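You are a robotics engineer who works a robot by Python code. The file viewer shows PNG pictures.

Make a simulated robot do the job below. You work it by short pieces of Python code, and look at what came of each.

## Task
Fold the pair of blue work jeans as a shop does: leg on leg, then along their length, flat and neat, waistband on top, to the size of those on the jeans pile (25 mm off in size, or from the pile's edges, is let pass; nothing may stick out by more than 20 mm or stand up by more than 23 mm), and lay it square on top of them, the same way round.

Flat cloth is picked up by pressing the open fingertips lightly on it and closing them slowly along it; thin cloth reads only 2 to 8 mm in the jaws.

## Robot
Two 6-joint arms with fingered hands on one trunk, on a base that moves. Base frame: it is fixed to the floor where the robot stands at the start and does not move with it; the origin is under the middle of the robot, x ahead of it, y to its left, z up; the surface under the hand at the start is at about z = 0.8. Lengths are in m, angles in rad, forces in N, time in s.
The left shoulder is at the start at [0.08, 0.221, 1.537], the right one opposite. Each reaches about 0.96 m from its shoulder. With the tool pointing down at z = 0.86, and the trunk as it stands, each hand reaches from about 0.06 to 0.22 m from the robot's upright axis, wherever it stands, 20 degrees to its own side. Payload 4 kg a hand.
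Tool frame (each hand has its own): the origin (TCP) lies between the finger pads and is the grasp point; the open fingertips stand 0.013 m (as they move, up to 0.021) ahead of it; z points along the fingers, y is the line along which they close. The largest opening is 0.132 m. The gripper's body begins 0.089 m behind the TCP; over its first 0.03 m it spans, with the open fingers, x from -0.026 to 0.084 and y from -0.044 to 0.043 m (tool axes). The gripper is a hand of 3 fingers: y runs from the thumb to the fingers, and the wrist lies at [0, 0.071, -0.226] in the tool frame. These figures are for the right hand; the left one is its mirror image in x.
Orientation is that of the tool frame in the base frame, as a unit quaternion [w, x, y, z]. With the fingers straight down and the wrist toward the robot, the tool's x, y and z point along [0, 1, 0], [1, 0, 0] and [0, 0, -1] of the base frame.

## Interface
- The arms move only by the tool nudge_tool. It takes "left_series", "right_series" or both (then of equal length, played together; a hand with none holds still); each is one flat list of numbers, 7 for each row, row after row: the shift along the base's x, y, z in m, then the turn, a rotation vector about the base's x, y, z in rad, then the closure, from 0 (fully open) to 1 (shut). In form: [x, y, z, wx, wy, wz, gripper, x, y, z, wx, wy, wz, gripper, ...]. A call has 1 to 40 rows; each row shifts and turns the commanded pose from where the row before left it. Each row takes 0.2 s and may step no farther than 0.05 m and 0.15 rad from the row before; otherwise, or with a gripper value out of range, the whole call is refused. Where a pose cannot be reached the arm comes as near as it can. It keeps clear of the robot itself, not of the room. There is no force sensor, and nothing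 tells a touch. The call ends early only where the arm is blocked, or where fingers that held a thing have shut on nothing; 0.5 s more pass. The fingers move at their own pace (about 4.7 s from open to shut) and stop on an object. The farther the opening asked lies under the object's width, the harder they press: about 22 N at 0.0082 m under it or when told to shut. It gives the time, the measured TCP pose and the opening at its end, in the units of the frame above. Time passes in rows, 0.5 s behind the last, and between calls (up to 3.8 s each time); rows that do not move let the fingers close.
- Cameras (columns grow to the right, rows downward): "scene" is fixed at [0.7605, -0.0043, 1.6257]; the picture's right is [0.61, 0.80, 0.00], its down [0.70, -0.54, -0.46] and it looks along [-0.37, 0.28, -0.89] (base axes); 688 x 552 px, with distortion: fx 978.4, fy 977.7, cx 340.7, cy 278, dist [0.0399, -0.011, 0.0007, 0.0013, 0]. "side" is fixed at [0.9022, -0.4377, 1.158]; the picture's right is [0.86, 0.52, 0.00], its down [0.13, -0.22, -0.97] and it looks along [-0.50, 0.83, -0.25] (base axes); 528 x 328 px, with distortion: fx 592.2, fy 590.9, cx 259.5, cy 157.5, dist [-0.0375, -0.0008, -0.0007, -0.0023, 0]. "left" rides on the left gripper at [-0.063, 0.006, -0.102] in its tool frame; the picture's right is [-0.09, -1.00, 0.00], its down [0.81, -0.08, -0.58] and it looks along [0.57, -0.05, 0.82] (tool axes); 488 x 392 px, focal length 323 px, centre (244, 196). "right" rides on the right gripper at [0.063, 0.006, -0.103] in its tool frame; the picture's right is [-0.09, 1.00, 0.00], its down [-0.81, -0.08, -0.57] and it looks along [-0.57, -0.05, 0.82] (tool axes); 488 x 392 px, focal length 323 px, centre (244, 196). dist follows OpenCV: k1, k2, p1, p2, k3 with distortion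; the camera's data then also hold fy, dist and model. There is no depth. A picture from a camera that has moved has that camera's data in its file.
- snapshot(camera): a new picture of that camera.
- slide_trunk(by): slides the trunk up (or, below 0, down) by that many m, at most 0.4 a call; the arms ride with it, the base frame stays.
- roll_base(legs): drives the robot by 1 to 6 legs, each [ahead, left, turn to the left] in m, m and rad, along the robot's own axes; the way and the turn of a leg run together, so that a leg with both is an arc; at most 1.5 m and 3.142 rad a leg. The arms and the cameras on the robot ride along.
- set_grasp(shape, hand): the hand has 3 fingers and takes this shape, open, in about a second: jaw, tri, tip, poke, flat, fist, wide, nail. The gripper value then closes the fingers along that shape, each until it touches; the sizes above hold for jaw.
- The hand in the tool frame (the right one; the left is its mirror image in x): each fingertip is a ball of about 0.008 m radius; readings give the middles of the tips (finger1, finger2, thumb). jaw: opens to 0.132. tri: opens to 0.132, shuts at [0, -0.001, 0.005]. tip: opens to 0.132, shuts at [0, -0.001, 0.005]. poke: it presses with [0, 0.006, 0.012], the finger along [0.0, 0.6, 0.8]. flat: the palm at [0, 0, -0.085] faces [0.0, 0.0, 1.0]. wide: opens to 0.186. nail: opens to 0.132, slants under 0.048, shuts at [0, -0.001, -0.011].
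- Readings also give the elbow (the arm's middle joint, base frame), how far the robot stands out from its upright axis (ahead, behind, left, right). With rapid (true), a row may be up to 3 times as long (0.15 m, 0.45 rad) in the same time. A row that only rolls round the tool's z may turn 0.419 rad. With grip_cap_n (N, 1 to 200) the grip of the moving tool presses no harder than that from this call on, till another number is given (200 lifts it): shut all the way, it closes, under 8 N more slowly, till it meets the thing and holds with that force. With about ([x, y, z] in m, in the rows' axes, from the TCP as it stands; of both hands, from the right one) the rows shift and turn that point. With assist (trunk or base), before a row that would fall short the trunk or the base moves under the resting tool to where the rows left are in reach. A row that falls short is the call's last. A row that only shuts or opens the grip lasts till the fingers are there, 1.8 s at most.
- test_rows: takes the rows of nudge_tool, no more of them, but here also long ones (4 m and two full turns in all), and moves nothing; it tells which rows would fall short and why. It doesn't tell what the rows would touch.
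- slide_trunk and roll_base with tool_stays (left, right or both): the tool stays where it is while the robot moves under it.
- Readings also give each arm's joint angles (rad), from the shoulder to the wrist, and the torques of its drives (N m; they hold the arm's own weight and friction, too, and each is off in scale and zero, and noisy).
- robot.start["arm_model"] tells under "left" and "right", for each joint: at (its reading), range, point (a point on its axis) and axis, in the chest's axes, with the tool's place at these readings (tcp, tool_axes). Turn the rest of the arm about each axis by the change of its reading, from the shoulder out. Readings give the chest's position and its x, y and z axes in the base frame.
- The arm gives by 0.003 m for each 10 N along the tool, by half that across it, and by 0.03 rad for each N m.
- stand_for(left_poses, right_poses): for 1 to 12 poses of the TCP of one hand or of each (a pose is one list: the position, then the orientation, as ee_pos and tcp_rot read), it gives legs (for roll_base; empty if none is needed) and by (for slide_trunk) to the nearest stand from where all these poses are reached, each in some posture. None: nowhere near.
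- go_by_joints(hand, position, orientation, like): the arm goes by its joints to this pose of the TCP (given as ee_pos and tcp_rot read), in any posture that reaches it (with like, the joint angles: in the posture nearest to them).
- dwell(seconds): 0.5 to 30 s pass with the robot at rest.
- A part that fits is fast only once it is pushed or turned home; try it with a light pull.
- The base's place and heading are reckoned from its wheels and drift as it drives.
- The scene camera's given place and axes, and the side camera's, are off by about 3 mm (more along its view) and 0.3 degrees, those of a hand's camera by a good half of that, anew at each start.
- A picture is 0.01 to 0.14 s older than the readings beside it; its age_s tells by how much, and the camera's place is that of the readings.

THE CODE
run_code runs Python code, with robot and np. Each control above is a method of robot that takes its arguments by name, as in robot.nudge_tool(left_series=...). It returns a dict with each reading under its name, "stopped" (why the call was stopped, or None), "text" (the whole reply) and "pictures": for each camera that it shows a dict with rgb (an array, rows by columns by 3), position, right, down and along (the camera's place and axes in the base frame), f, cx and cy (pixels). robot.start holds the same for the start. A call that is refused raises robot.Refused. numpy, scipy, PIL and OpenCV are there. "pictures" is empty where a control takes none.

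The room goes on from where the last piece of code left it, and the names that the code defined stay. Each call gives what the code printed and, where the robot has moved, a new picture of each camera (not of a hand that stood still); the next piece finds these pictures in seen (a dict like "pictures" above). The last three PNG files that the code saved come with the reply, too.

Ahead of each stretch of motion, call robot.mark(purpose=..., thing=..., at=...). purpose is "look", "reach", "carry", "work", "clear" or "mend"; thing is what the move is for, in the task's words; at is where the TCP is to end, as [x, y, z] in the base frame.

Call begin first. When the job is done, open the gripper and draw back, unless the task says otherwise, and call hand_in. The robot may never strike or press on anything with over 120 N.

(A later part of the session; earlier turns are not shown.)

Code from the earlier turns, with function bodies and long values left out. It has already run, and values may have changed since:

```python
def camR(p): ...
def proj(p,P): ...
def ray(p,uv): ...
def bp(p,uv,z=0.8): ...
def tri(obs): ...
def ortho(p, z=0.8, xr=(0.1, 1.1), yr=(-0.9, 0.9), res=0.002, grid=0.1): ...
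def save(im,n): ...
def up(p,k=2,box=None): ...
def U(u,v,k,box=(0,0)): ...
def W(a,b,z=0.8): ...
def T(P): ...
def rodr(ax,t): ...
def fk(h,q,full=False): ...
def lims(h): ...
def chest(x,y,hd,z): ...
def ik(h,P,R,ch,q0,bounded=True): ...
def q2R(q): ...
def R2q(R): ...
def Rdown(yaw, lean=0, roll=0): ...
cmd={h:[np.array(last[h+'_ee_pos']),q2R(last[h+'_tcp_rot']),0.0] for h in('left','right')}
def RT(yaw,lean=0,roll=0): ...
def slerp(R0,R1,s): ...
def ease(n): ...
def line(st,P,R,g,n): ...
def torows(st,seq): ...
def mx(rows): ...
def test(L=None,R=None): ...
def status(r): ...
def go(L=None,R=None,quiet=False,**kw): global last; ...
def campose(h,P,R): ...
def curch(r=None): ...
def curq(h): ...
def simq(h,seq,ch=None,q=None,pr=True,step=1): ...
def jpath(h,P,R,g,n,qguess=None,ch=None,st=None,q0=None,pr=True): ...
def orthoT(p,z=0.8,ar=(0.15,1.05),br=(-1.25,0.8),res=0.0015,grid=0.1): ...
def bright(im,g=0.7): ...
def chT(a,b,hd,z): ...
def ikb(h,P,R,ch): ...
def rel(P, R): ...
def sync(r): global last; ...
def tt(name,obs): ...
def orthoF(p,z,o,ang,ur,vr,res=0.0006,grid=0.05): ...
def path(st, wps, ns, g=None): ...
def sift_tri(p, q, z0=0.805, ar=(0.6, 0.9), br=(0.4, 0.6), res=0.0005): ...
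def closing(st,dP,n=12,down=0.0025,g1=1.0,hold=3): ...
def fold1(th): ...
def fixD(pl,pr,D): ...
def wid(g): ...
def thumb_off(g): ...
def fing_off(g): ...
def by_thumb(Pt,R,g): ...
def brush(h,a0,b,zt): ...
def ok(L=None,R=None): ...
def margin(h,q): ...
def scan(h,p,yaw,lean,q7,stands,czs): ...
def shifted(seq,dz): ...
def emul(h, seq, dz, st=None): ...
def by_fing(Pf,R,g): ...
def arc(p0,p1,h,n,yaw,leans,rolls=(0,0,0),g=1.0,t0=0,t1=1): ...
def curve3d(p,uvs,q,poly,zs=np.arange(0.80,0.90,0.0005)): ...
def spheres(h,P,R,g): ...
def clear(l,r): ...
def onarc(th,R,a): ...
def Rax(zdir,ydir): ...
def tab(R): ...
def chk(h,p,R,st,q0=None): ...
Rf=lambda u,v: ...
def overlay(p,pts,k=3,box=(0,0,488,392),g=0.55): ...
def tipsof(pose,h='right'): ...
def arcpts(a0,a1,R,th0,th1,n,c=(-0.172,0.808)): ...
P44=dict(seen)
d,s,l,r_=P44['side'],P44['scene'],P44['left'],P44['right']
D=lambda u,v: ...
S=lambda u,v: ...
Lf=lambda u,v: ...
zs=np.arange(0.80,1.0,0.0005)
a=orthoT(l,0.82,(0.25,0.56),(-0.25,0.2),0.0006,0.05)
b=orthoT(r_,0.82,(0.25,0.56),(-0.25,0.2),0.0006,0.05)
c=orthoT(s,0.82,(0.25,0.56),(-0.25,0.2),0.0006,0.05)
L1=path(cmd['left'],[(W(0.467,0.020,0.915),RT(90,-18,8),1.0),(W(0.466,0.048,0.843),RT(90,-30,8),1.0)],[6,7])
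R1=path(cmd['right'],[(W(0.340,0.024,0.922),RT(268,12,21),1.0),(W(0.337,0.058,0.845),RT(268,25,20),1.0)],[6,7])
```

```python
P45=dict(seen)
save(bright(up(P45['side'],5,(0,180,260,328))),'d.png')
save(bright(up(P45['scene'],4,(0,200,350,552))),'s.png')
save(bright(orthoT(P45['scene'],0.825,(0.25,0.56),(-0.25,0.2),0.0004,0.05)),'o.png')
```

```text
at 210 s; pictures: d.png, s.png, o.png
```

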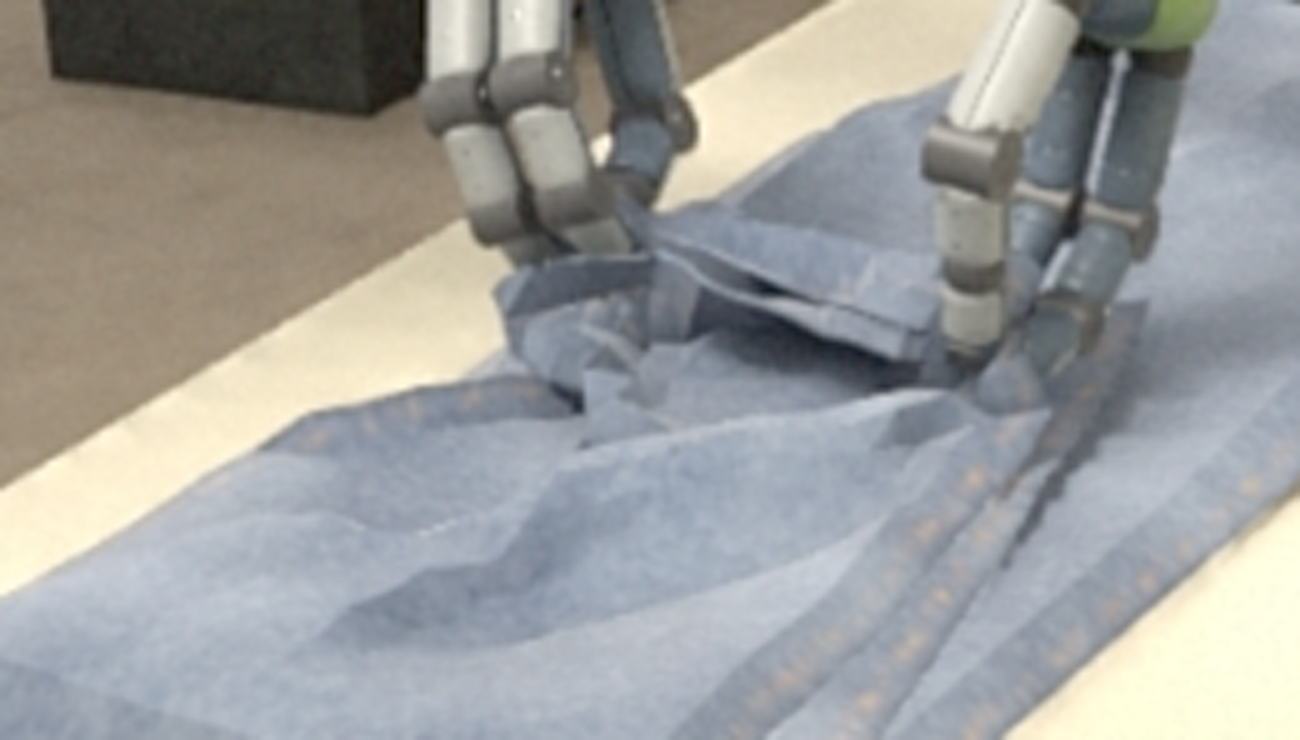

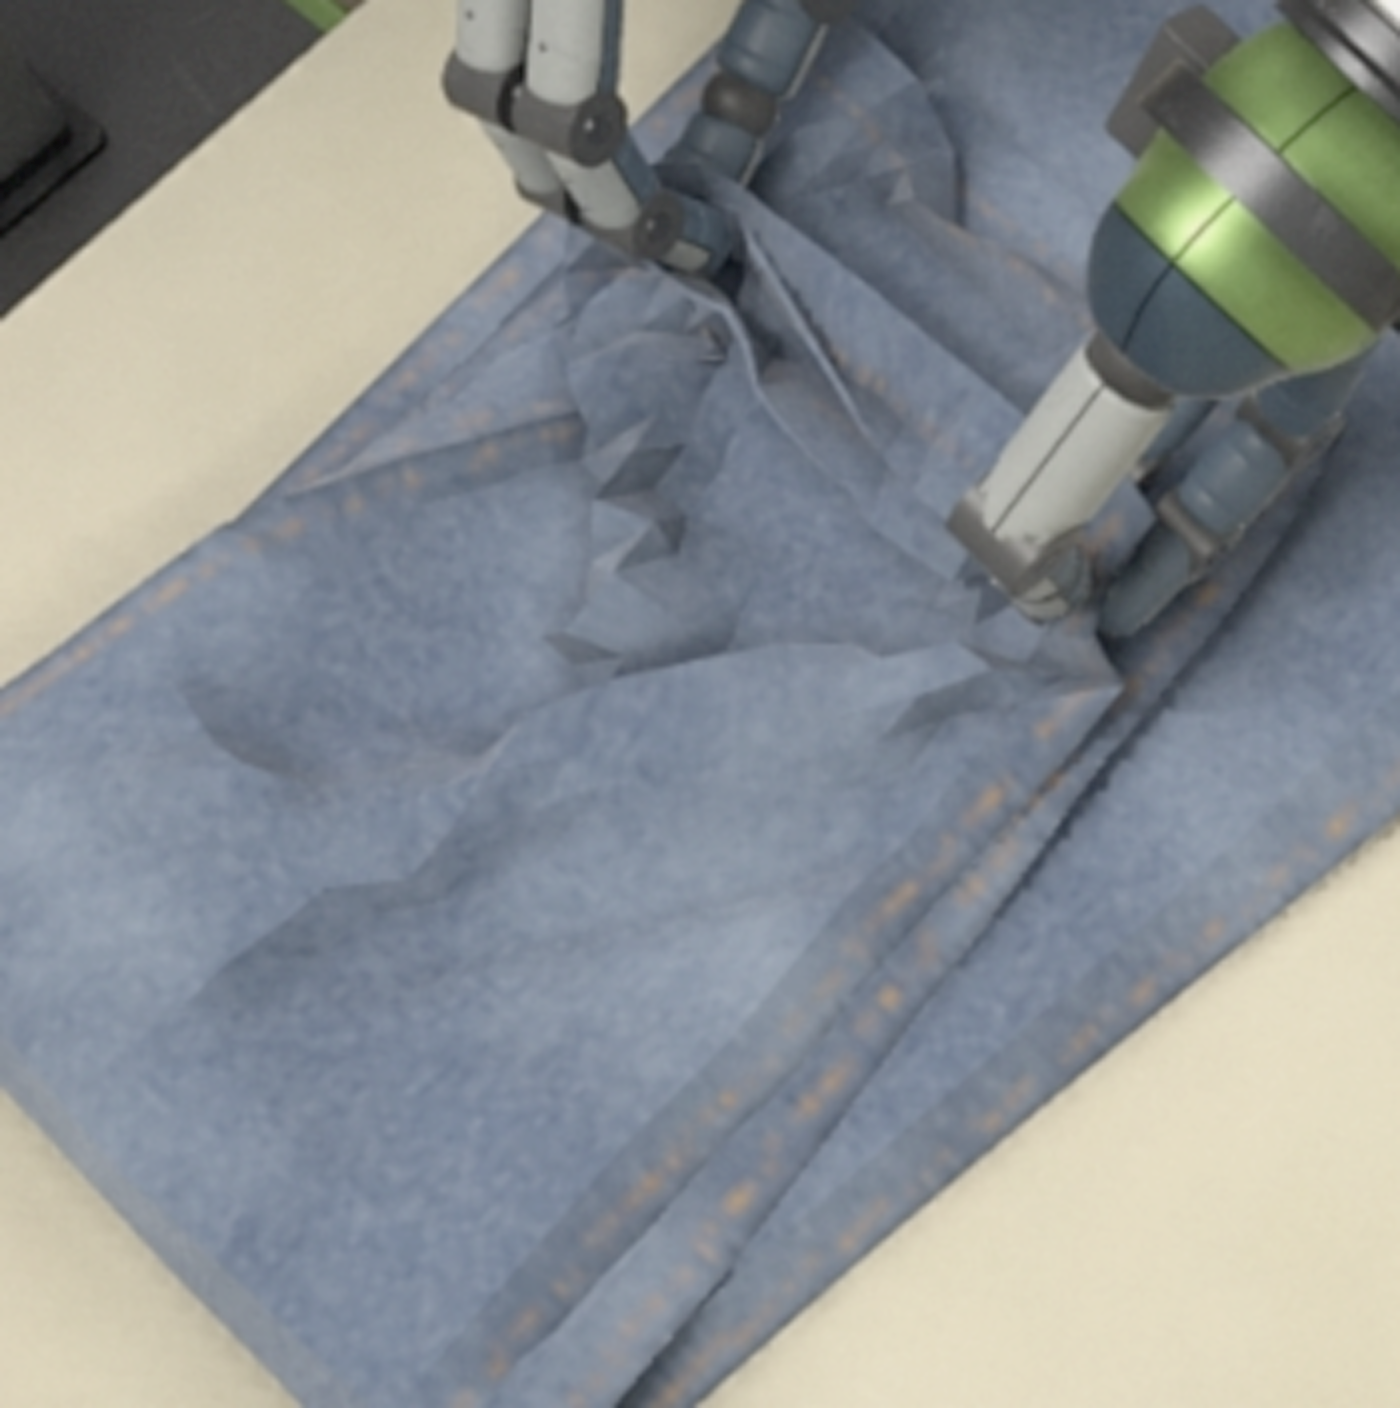

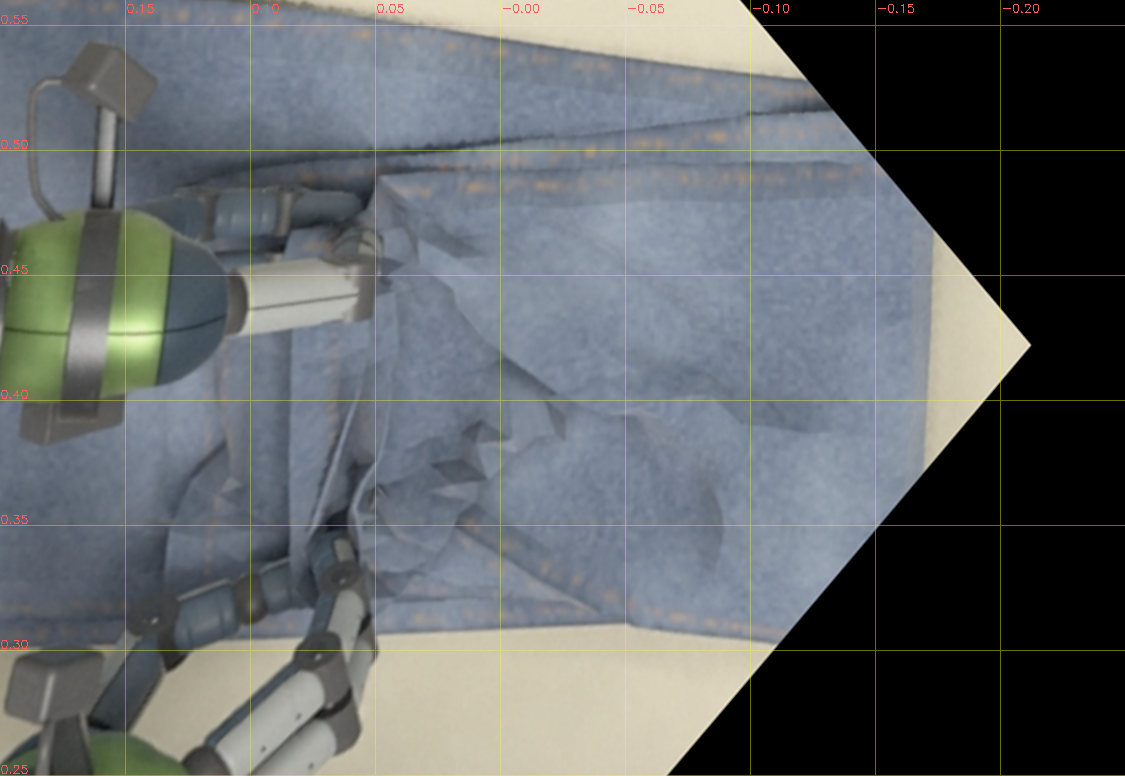

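```python
Lt=cmd['left'][0]+cmd['left'][1]@thumb_off(0.93); Rf_=cmd['right'][0]+cmd['right'][1]@fing_off(0.95)
print(T(Lt),T(Rf_))
def tipseq(fn,ks,ns):
    # ks: (tip position, R, g)
    seq=path(ks[0],ks[1:],ns); return [fn(p,R,g) for p,R,g in seq]
L1=tipseq(by_thumb,[(Lt,cmd['left'][1],0.93),(W(0.466,0.040,0.836),RT(90,-8,6),0.78),(W(0.466,0.055,0.831),RT(90,4,4),0.72),(W(0.470,0.125,0.831),RT(90,4,4),0.72),(W(0.475,0.15,0.90),RT(90,0,6),0.65)],[5,3,7,5])
R1=tipseq(by_fing,[(Rf_,cmd['right'][1],0.95),(W(0.337,0.050,0.838),RT(268,8,16),0.8),(W(0.335,0.062,0.833),RT(268,-4,12),0.72),(W(0.328,0.13,0.833),RT(268,-4,12),0.72),(W(0.325,0.14,0.90),RT(268,-2,14),0.65)],[5,3,7,5])
simq('left',L1,step=6); simq('right',R1,step=6); print([round(clear(x,y),3) for x,y in zip(L1,R1)][::3])
print(ok(L1,R1))
```

```text
[0.4654 0.0342 0.8464] [0.3383 0.0457 0.8455]
0 [ 0.04  0.56  0.54  1.13 -1.51  1.22] 0.0000
6 [-0.09  0.41  0.96  0.71 -1.42  1.55] 0.0000
12 [-0.01  0.39  1.    0.63 -1.48  1.51] 0.0000
18 [ 0.1   0.41  1.1   0.67 -1.67  1.51] 0.0000
19 [ 0.12  0.41  1.15  0.69 -1.73  1.54] 0.0000
0 [-0.85  0.16  1.33  0.02 -1.06  2.28] 0.0000
6 [-0.72  0.07  1.41  0.46 -0.89  2.06] 0.0000
12 [-0.79  0.16  1.29  0.51 -0.8   2.1 ] 0.0000
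18 [-0.86  0.19  1.4   0.36 -0.89  2.27] 0.0000
19 [-0.87  0.19  1.45  0.33 -0.94  2.3 ] 0.0000
[np.float64(0.027), np.float64(0.02), np.float64(0.012), np.float64(0.011), np.float64(0.015), np.float64(0.023), np.float64(0.035)]
L 20 (np.float64(0.0198), np.float64(0.077))
R 20 (np.float64(0.019), np.float64(0.074))
every row is in reach
True
at 210 s; pictures: scene, side
```

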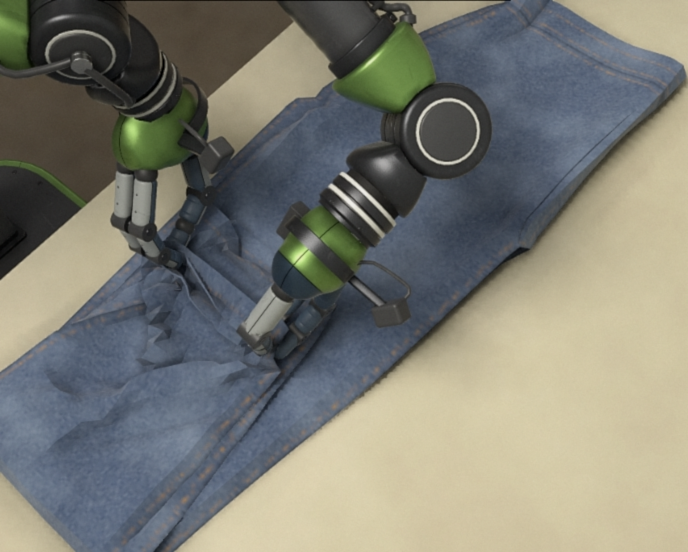

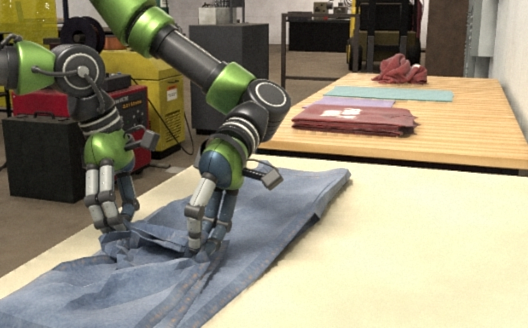

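```python
R1=tipseq(by_fing,[(Rf_,cmd['right'][1],0.95),(W(0.337,0.050,0.839),RT(268,8,18),0.8),(W(0.335,0.062,0.8335),RT(268,-4,15),0.72),(W(0.328,0.13,0.8335),RT(268,-4,15),0.72),(W(0.325,0.14,0.90),RT(268,-2,16),0.65)],[5,3,7,5])
if ok(L1,R1):
    robot.mark(purpose='work',thing='hem of the jeans leg',at=list(L1[-6][0]))
    r=go(L1,R1)
```

```text
L 20 (np.float64(0.0198), np.float64(0.077))
R 20 (np.float64(0.0189), np.float64(0.072))
every row is in reach
t 215.5 stopped None base [-0.094, -0.0559, 0.224] chest [-0.0887, -0.0516, 1.4993]
left abz [0.4757 0.184  0.904 ] err [0.0003 0.0019 0.    ] rot [-0.003 -0.    -0.006] w 0.0454 q [0.12, 0.401, 0.0, 1.164, 0.691, -1.73, 1.532] 
   tq [-0.84, 14.44, 0.03, 6.35, 0.42, -0.23, -0.06] tips [[-0.0124, 0.0308, 0.005], [0.0122, 0.0308, 0.0055], [0.0005, -0.0325, 0.0038]]
right abz [0.3247 0.173  0.9057] err [ 0.      0.0021 -0.0002] rot [ 0.     0.004 -0.001] w 0.0457 q [-0.892, 0.175, 0.0, 1.463, 0.295, -0.909, 2.314] 
   tq [0.84, 17.89, -0.79, 7.8, -0.11, 0.46, -0.08] tips [[0.0126, 0.0314, 0.0045], [-0.0118, 0.0314, 0.0057], [0.0004, -0.032, 0.0037]]
at 216 s; pictures: scene, right, left, side
```

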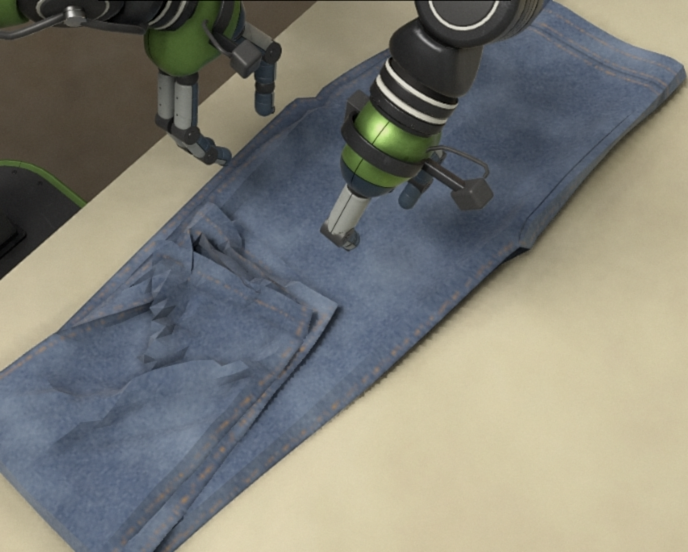

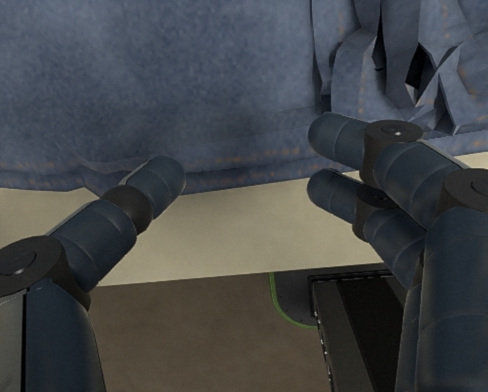

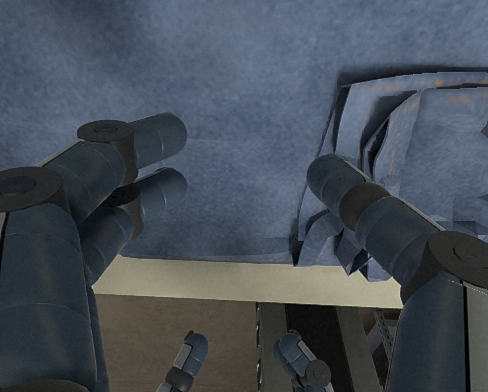

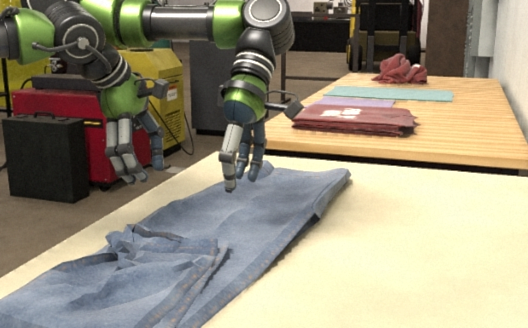

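```python
P46=dict(seen)
save(bright(up(P46['side'],5,(0,200,260,328))),'d.png')
save(bright(up(P46['scene'],5,(30,190,350,470))),'s.png')
save(bright(np.hstack([up(P46['right'],5,(290,0,488,180)),up(P46['left'],4,(280,60,488,285))]),0.6),'h.png')
```

```text
at 216 s; pictures: d.png, s.png, h.png
```

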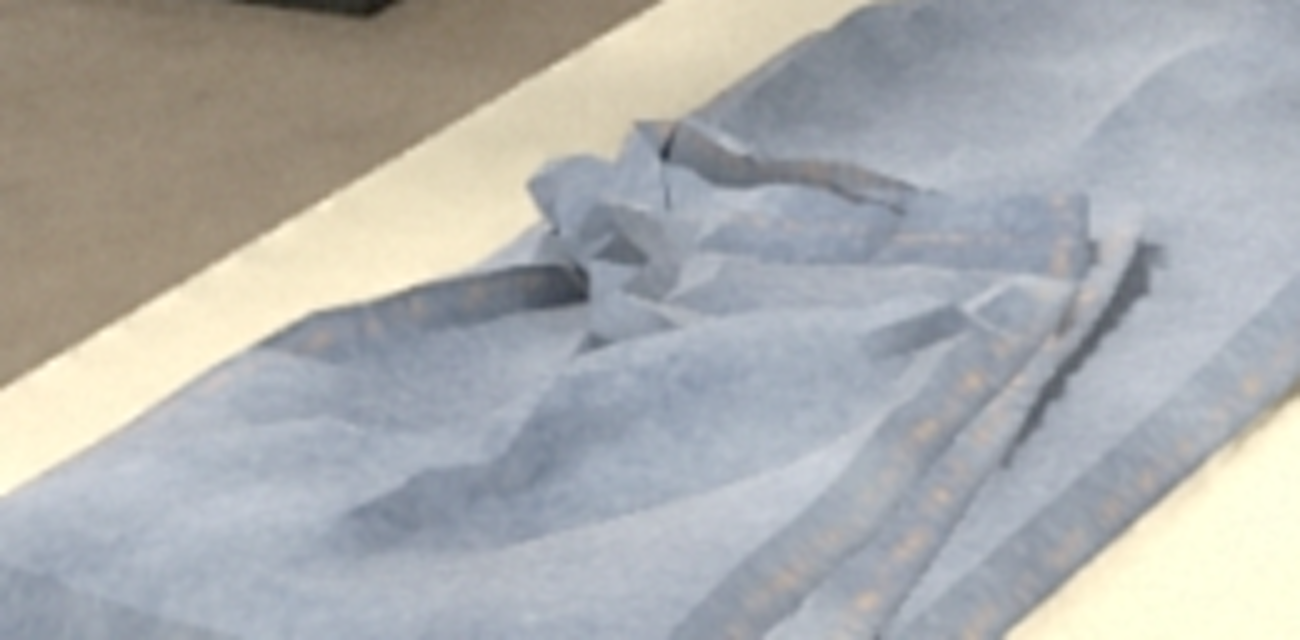

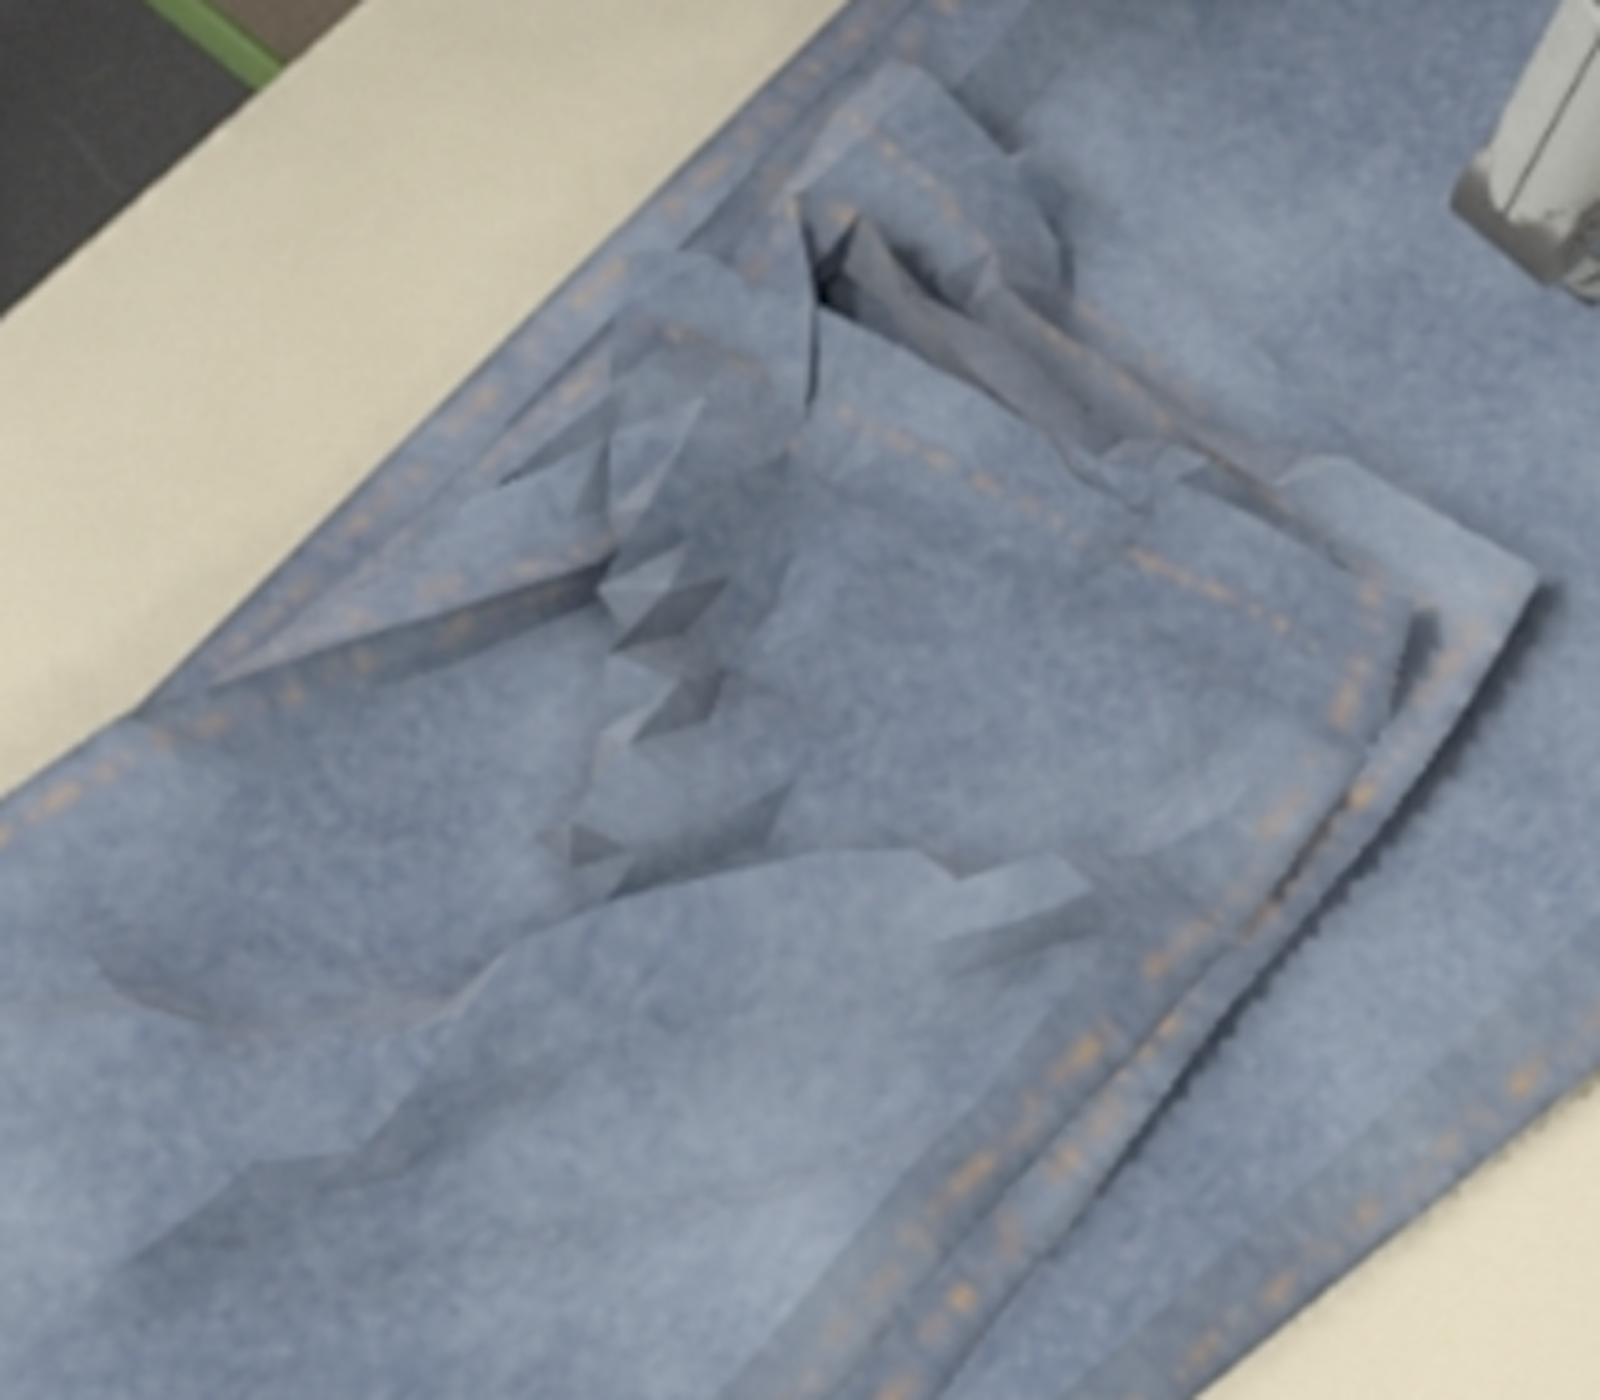

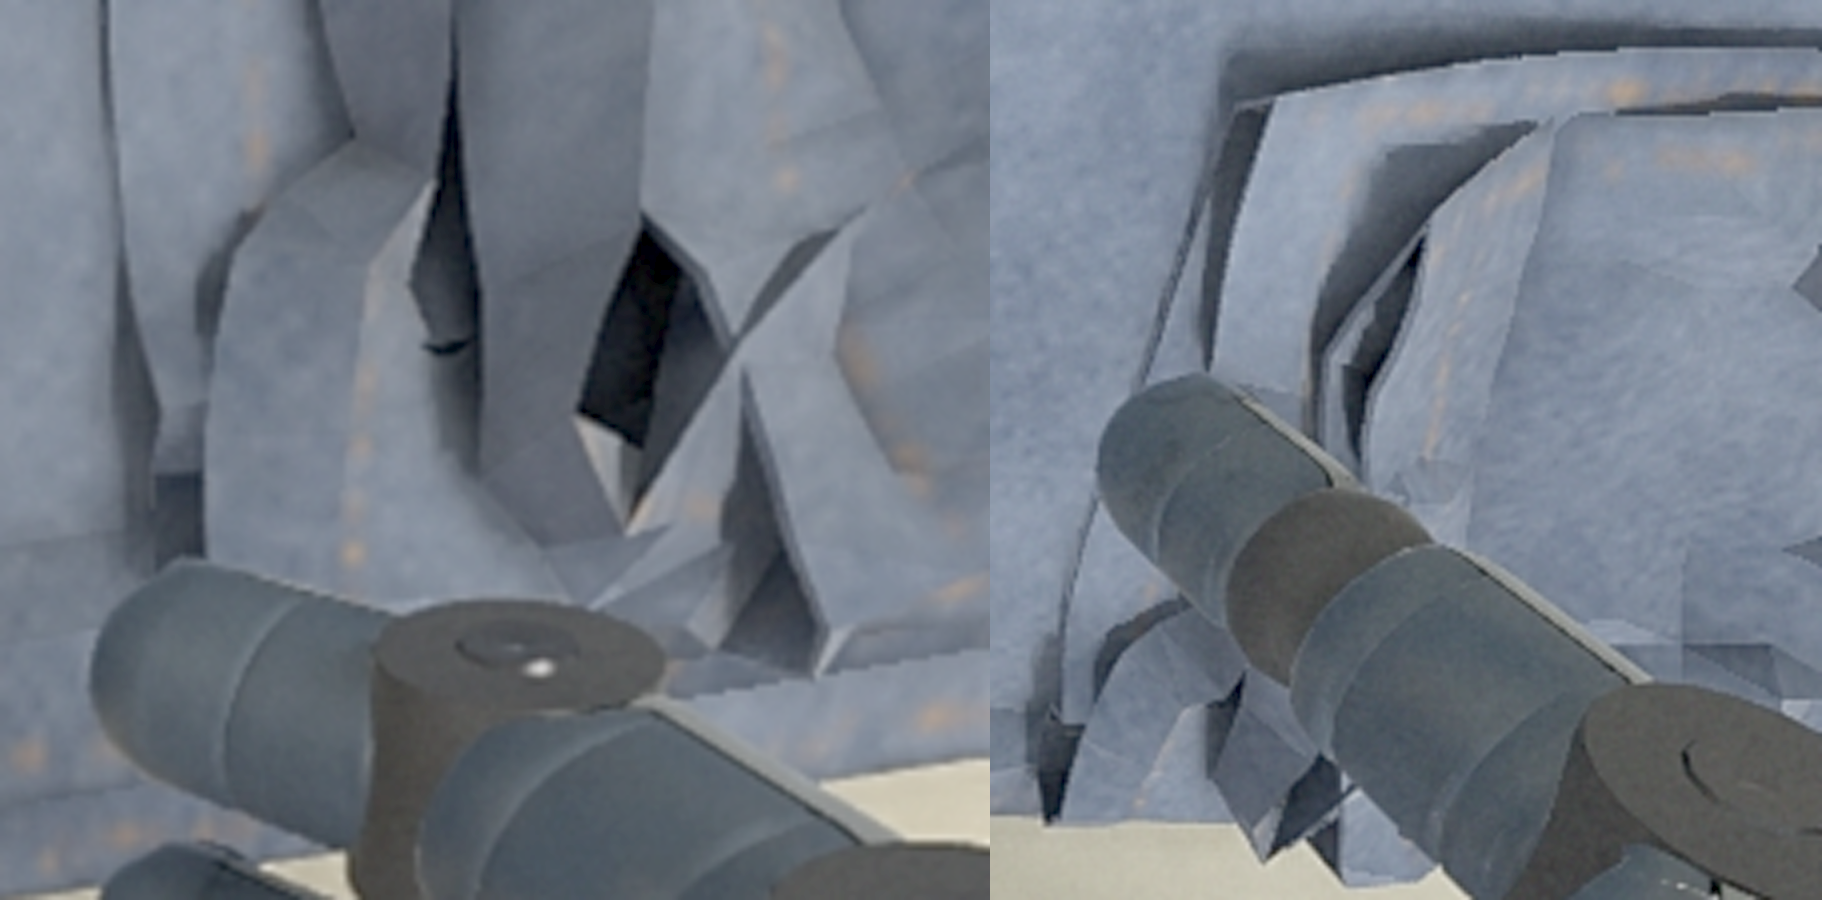

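```python
d,s,l,r_=P46['side'],P46['scene'],P46['left'],P46['right']
D=lambda u,v:U(u,v,5,(0,200)); S=lambda u,v:U(u,v,5,(30,190)); Rf=lambda u,v:U(u,v,5,(290,0)); Lf=lambda u,v:U(u-990,v,4,(280,60))
tt('peak',[(d,D(637,122)),(s,S(797,195))]); tt('peak',[(s,S(797,195)),(r_,Rf(628,533))]);tt('peak',[(l,Lf(1265,862)),(r_,Rf(628,533))])
tt('peak2',[(d,D(682,120)),(s,S(858,212))]); tt('peak2',[(s,S(858,212)),(r_,Rf(578,415))])
tt('corner2',[(d,D(530,185)),(s,S(615,320))]); tt('c2',[(d,D(575,155)),(s,S(650,252))]); tt('c2',[(s,S(650,252)),(r_,Rf(818,675))]); tt('c2',[(l,Lf(1345,885)),(r_,Rf(818,675))])
tt('seam in',[(d,D(585,265)),(s,S(610,555))]); tt('seam out',[(d,D(310,315)),(s,S(215,688))])
tt('ridge',[(d,D(570,380)),(s,S(510,950))]); tt('ridge',[(d,D(1015,280)),(s,S(1055,855))]); tt('ridge',[(d,D(410,480)),(s,S(255,1165))])
tt('inner corner outer leg',[(d,D(1088,197)),(s,S(1415,610))]); tt('inner corner inner leg',[(d,D(1140,232)),(s,S(1538,572))])
tt('icl',[(l,Lf(1275,100)),(s,S(1538,572))]); tt('icl',[(l,Lf(1540,120)),(s,S(1415,610))])
tt('seamdot',[(d,D(975,380)),(s,S(1088,1050))]);tt('seamdot inner',[(d,D(943,497)),(s,S(960,1297))])
save(bright(orthoT(s,0.825,(0.25,0.56),(-0.25,0.2),0.0004,0.025)),'o.png')
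```

```text
peak [0.3362 0.0953 0.8415] [[-1.0, -0.2], [1.4, 0.6]]
peak [0.3379 0.091  0.8513] [[-2.0, -0.6], [-2.2, -3.3]]
peak [0.3351 0.0867 0.8427] [[0.5, 0.2], [-0.9, 0.2]]
peak2 [0.3481 0.1    0.8421] [[-1.3, -0.3], [1.9, 0.8]]
peak2 [0.3492 0.0958 0.8508] [[-1.6, -0.4], [-2.0, -2.6]]
corner2 [0.3251 0.0564 0.8348] [[-0.4, -0.1], [0.6, 0.3]]
c2 [0.3268 0.0705 0.8401] [[-3.2, -0.9], [4.8, 1.9]]
c2 [0.3207 0.0677 0.8428] [[-2.5, -1.2], [-2.4, -4.3]]
c2 [0.3163 0.0612 0.8335] [[-0.1, 0.0], [0.1, -0.1]]
seam in [0.3595 0.024  0.8292] [[-2.6, -0.7], [3.8, 1.5]]
seam out [ 0.3251 -0.0427  0.8371] [[0.2, 0.1], [-0.3, -0.0]]
ridge [ 0.3994 -0.0422  0.8309] [[-0.9, -0.2], [1.2, 0.5]]
ridge [0.4745 0.0323 0.8403] [[-9.5, -2.3], [13.3, 6.5]]
ridge [ 0.3929 -0.0977  0.8295] [[0.2, 0.1], [-0.3, -0.0]]
inner corner outer leg [0.4756 0.1087 0.8308] [[-0.5, -0.1], [0.7, 0.4]]
inner corner inner leg [0.4804 0.1369 0.8092] [[-0.3, -0.0], [0.4, 0.2]]
icl [0.4861 0.1289 0.8308] [[0.4, -1.3], [-0.5, -0.5]]
icl [0.4865 0.1019 0.8479] [[-3.5, 11.6], [4.3, 4.5]]
seamdot [0.4846 0.0116 0.8196] [[-0.7, -0.1], [0.9, 0.4]]
seamdot inner [ 0.4963 -0.0336  0.8112] [[-1.0, -0.2], [1.4, 0.7]]
at 216 s; pictures: o.png
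```

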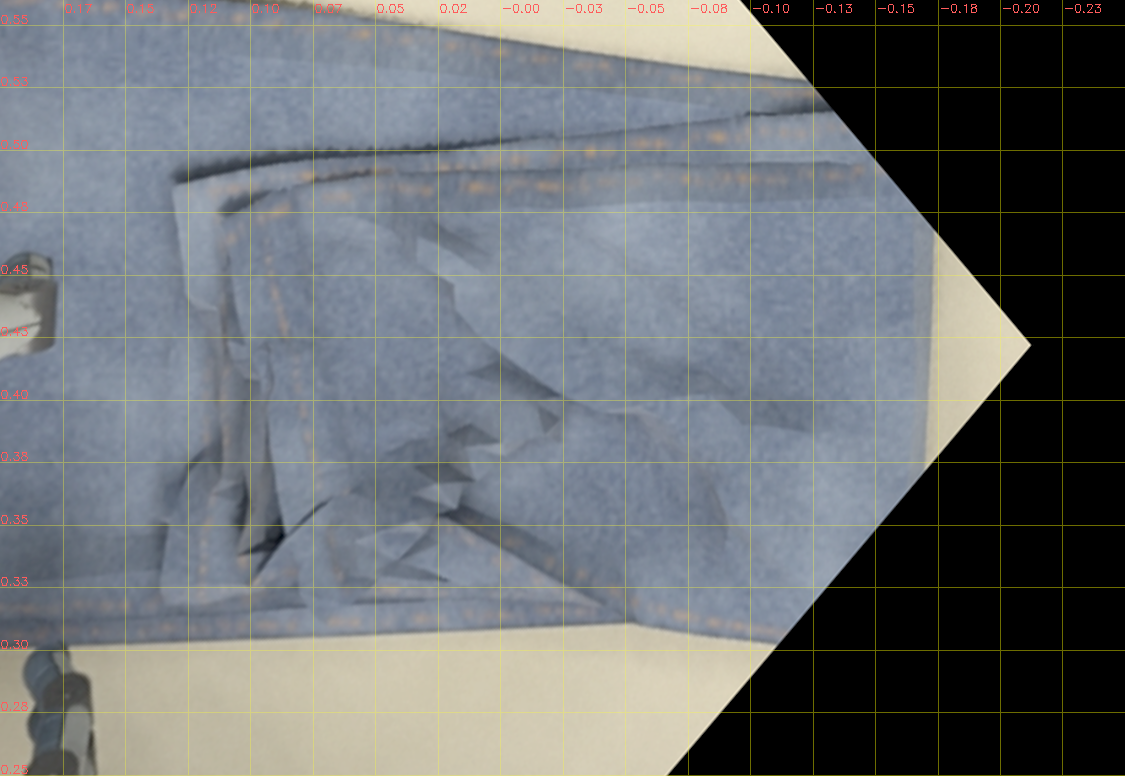

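```python
Rd=RT(262,-12,4); gd=0.7
st=cmd['right']; f0=st[0]+st[1]@fing_off(st[2])
R1=tipseq(by_fing,[(f0,st[1],st[2]),(W(0.336,0.05,0.87),Rd,gd),(W(0.338,0.038,0.830),Rd,gd)],[7,5])
R2=tipseq(by_fing,[(W(0.338,0.038,0.830),Rd,gd),(W(0.322,0.086,0.8285),Rd,gd)],[10])
simq('right',R1+R2,step=7); print([round(clear(cmd['left'],y),3) for y in R1+R2][::3], T(R2[-1][0]+Rd@thumb_off(gd)))
if ok(R=R1+R2):
    robot.mark(purpose='mend',thing='outer hem corner of the jeans leg',at=list(R2[-1][0]))
    r=go(R=R1+R2)
```

```text
0 [-0.84  0.14  1.5   0.36 -0.93  2.27] 0.0000
7 [-0.57  0.03  1.52  0.75 -0.97  2.02] 0.0000
14 [-0.58  0.05  1.4   0.79 -0.88  1.94] 0.0000
21 [-0.67  0.08  1.36  0.76 -0.82  2.01] 0.0000
[np.float64(0.047), np.float64(0.079), np.float64(0.09), np.float64(0.088), np.float64(0.085), np.float64(0.079), np.float64(0.075), np.float64(0.073)] [0.3296 0.1406 0.8412]
R 22 (np.float64(0.0193), np.float64(0.04))
every row is in reach
t 220.3 stopped None base [-0.094, -0.0559, 0.224] chest [-0.0887, -0.0518, 1.4993]
left abz [0.4756 0.1838 0.904 ] err [0.0002 0.0017 0.    ] rot [-0.003 -0.    -0.006] w 0.0454 q [0.12, 0.401, 0.0, 1.166, 0.691, -1.73, 1.532] 
   tq [-0.44, 15.0, -0.09, 6.2, 0.41, -0.29, -0.15] tips [[-0.0124, 0.0308, 0.005], [0.0122, 0.0308, 0.0055], [0.0005, -0.0325, 0.0038]]
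right abz [0.3246 0.1127 0.8388] err [-0.0007  0.0008 -0.0004] rot [-0.006 -0.001  0.002] w 0.0392 q [-0.677, 0.077, 0.0, 1.361, 0.75, -0.812, 2.018] 
   tq [0.29, 14.86, -0.67, 7.56, 0.27, 0.5, -0.16] tips [[0.0123, 0.0296, 0.0052], [-0.012, 0.0279, 0.0053], [0.0003, -0.0289, 0.0043]]
at 220 s; pictures: scene, right, side
```

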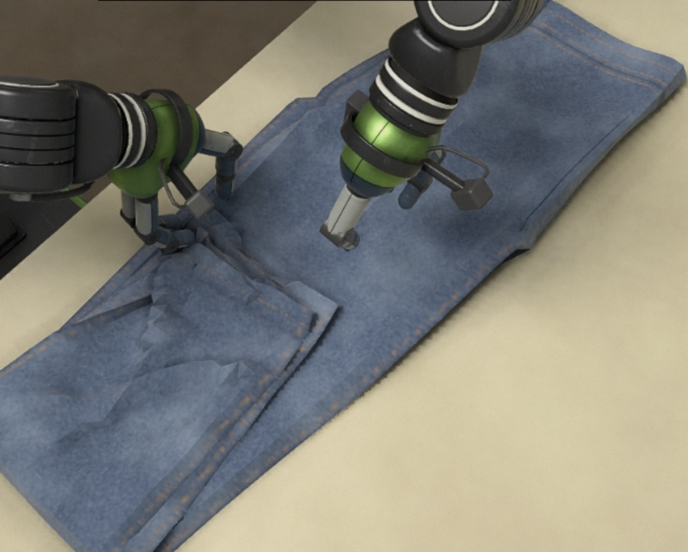

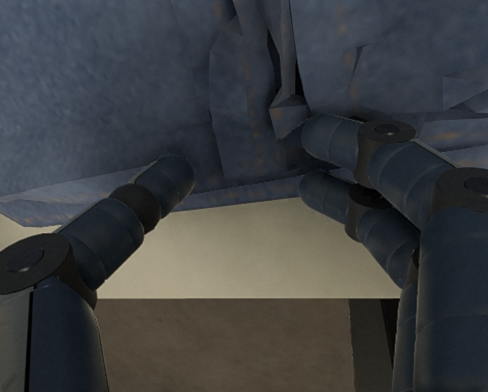

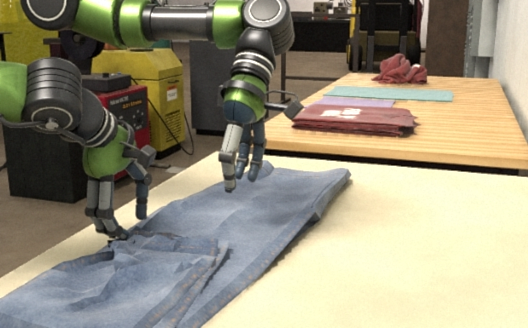

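```python
P47=dict(seen)
save(bright(up(P47['side'],5,(0,200,260,328))),'d.png')
save(bright(up(P47['scene'],5,(30,190,350,470))),'s.png')
save(bright(up(P47['right'],4,(170,0,488,240)),0.55),'h.png')
```

```text
at 220 s; pictures: d.png, s.png, h.png
```

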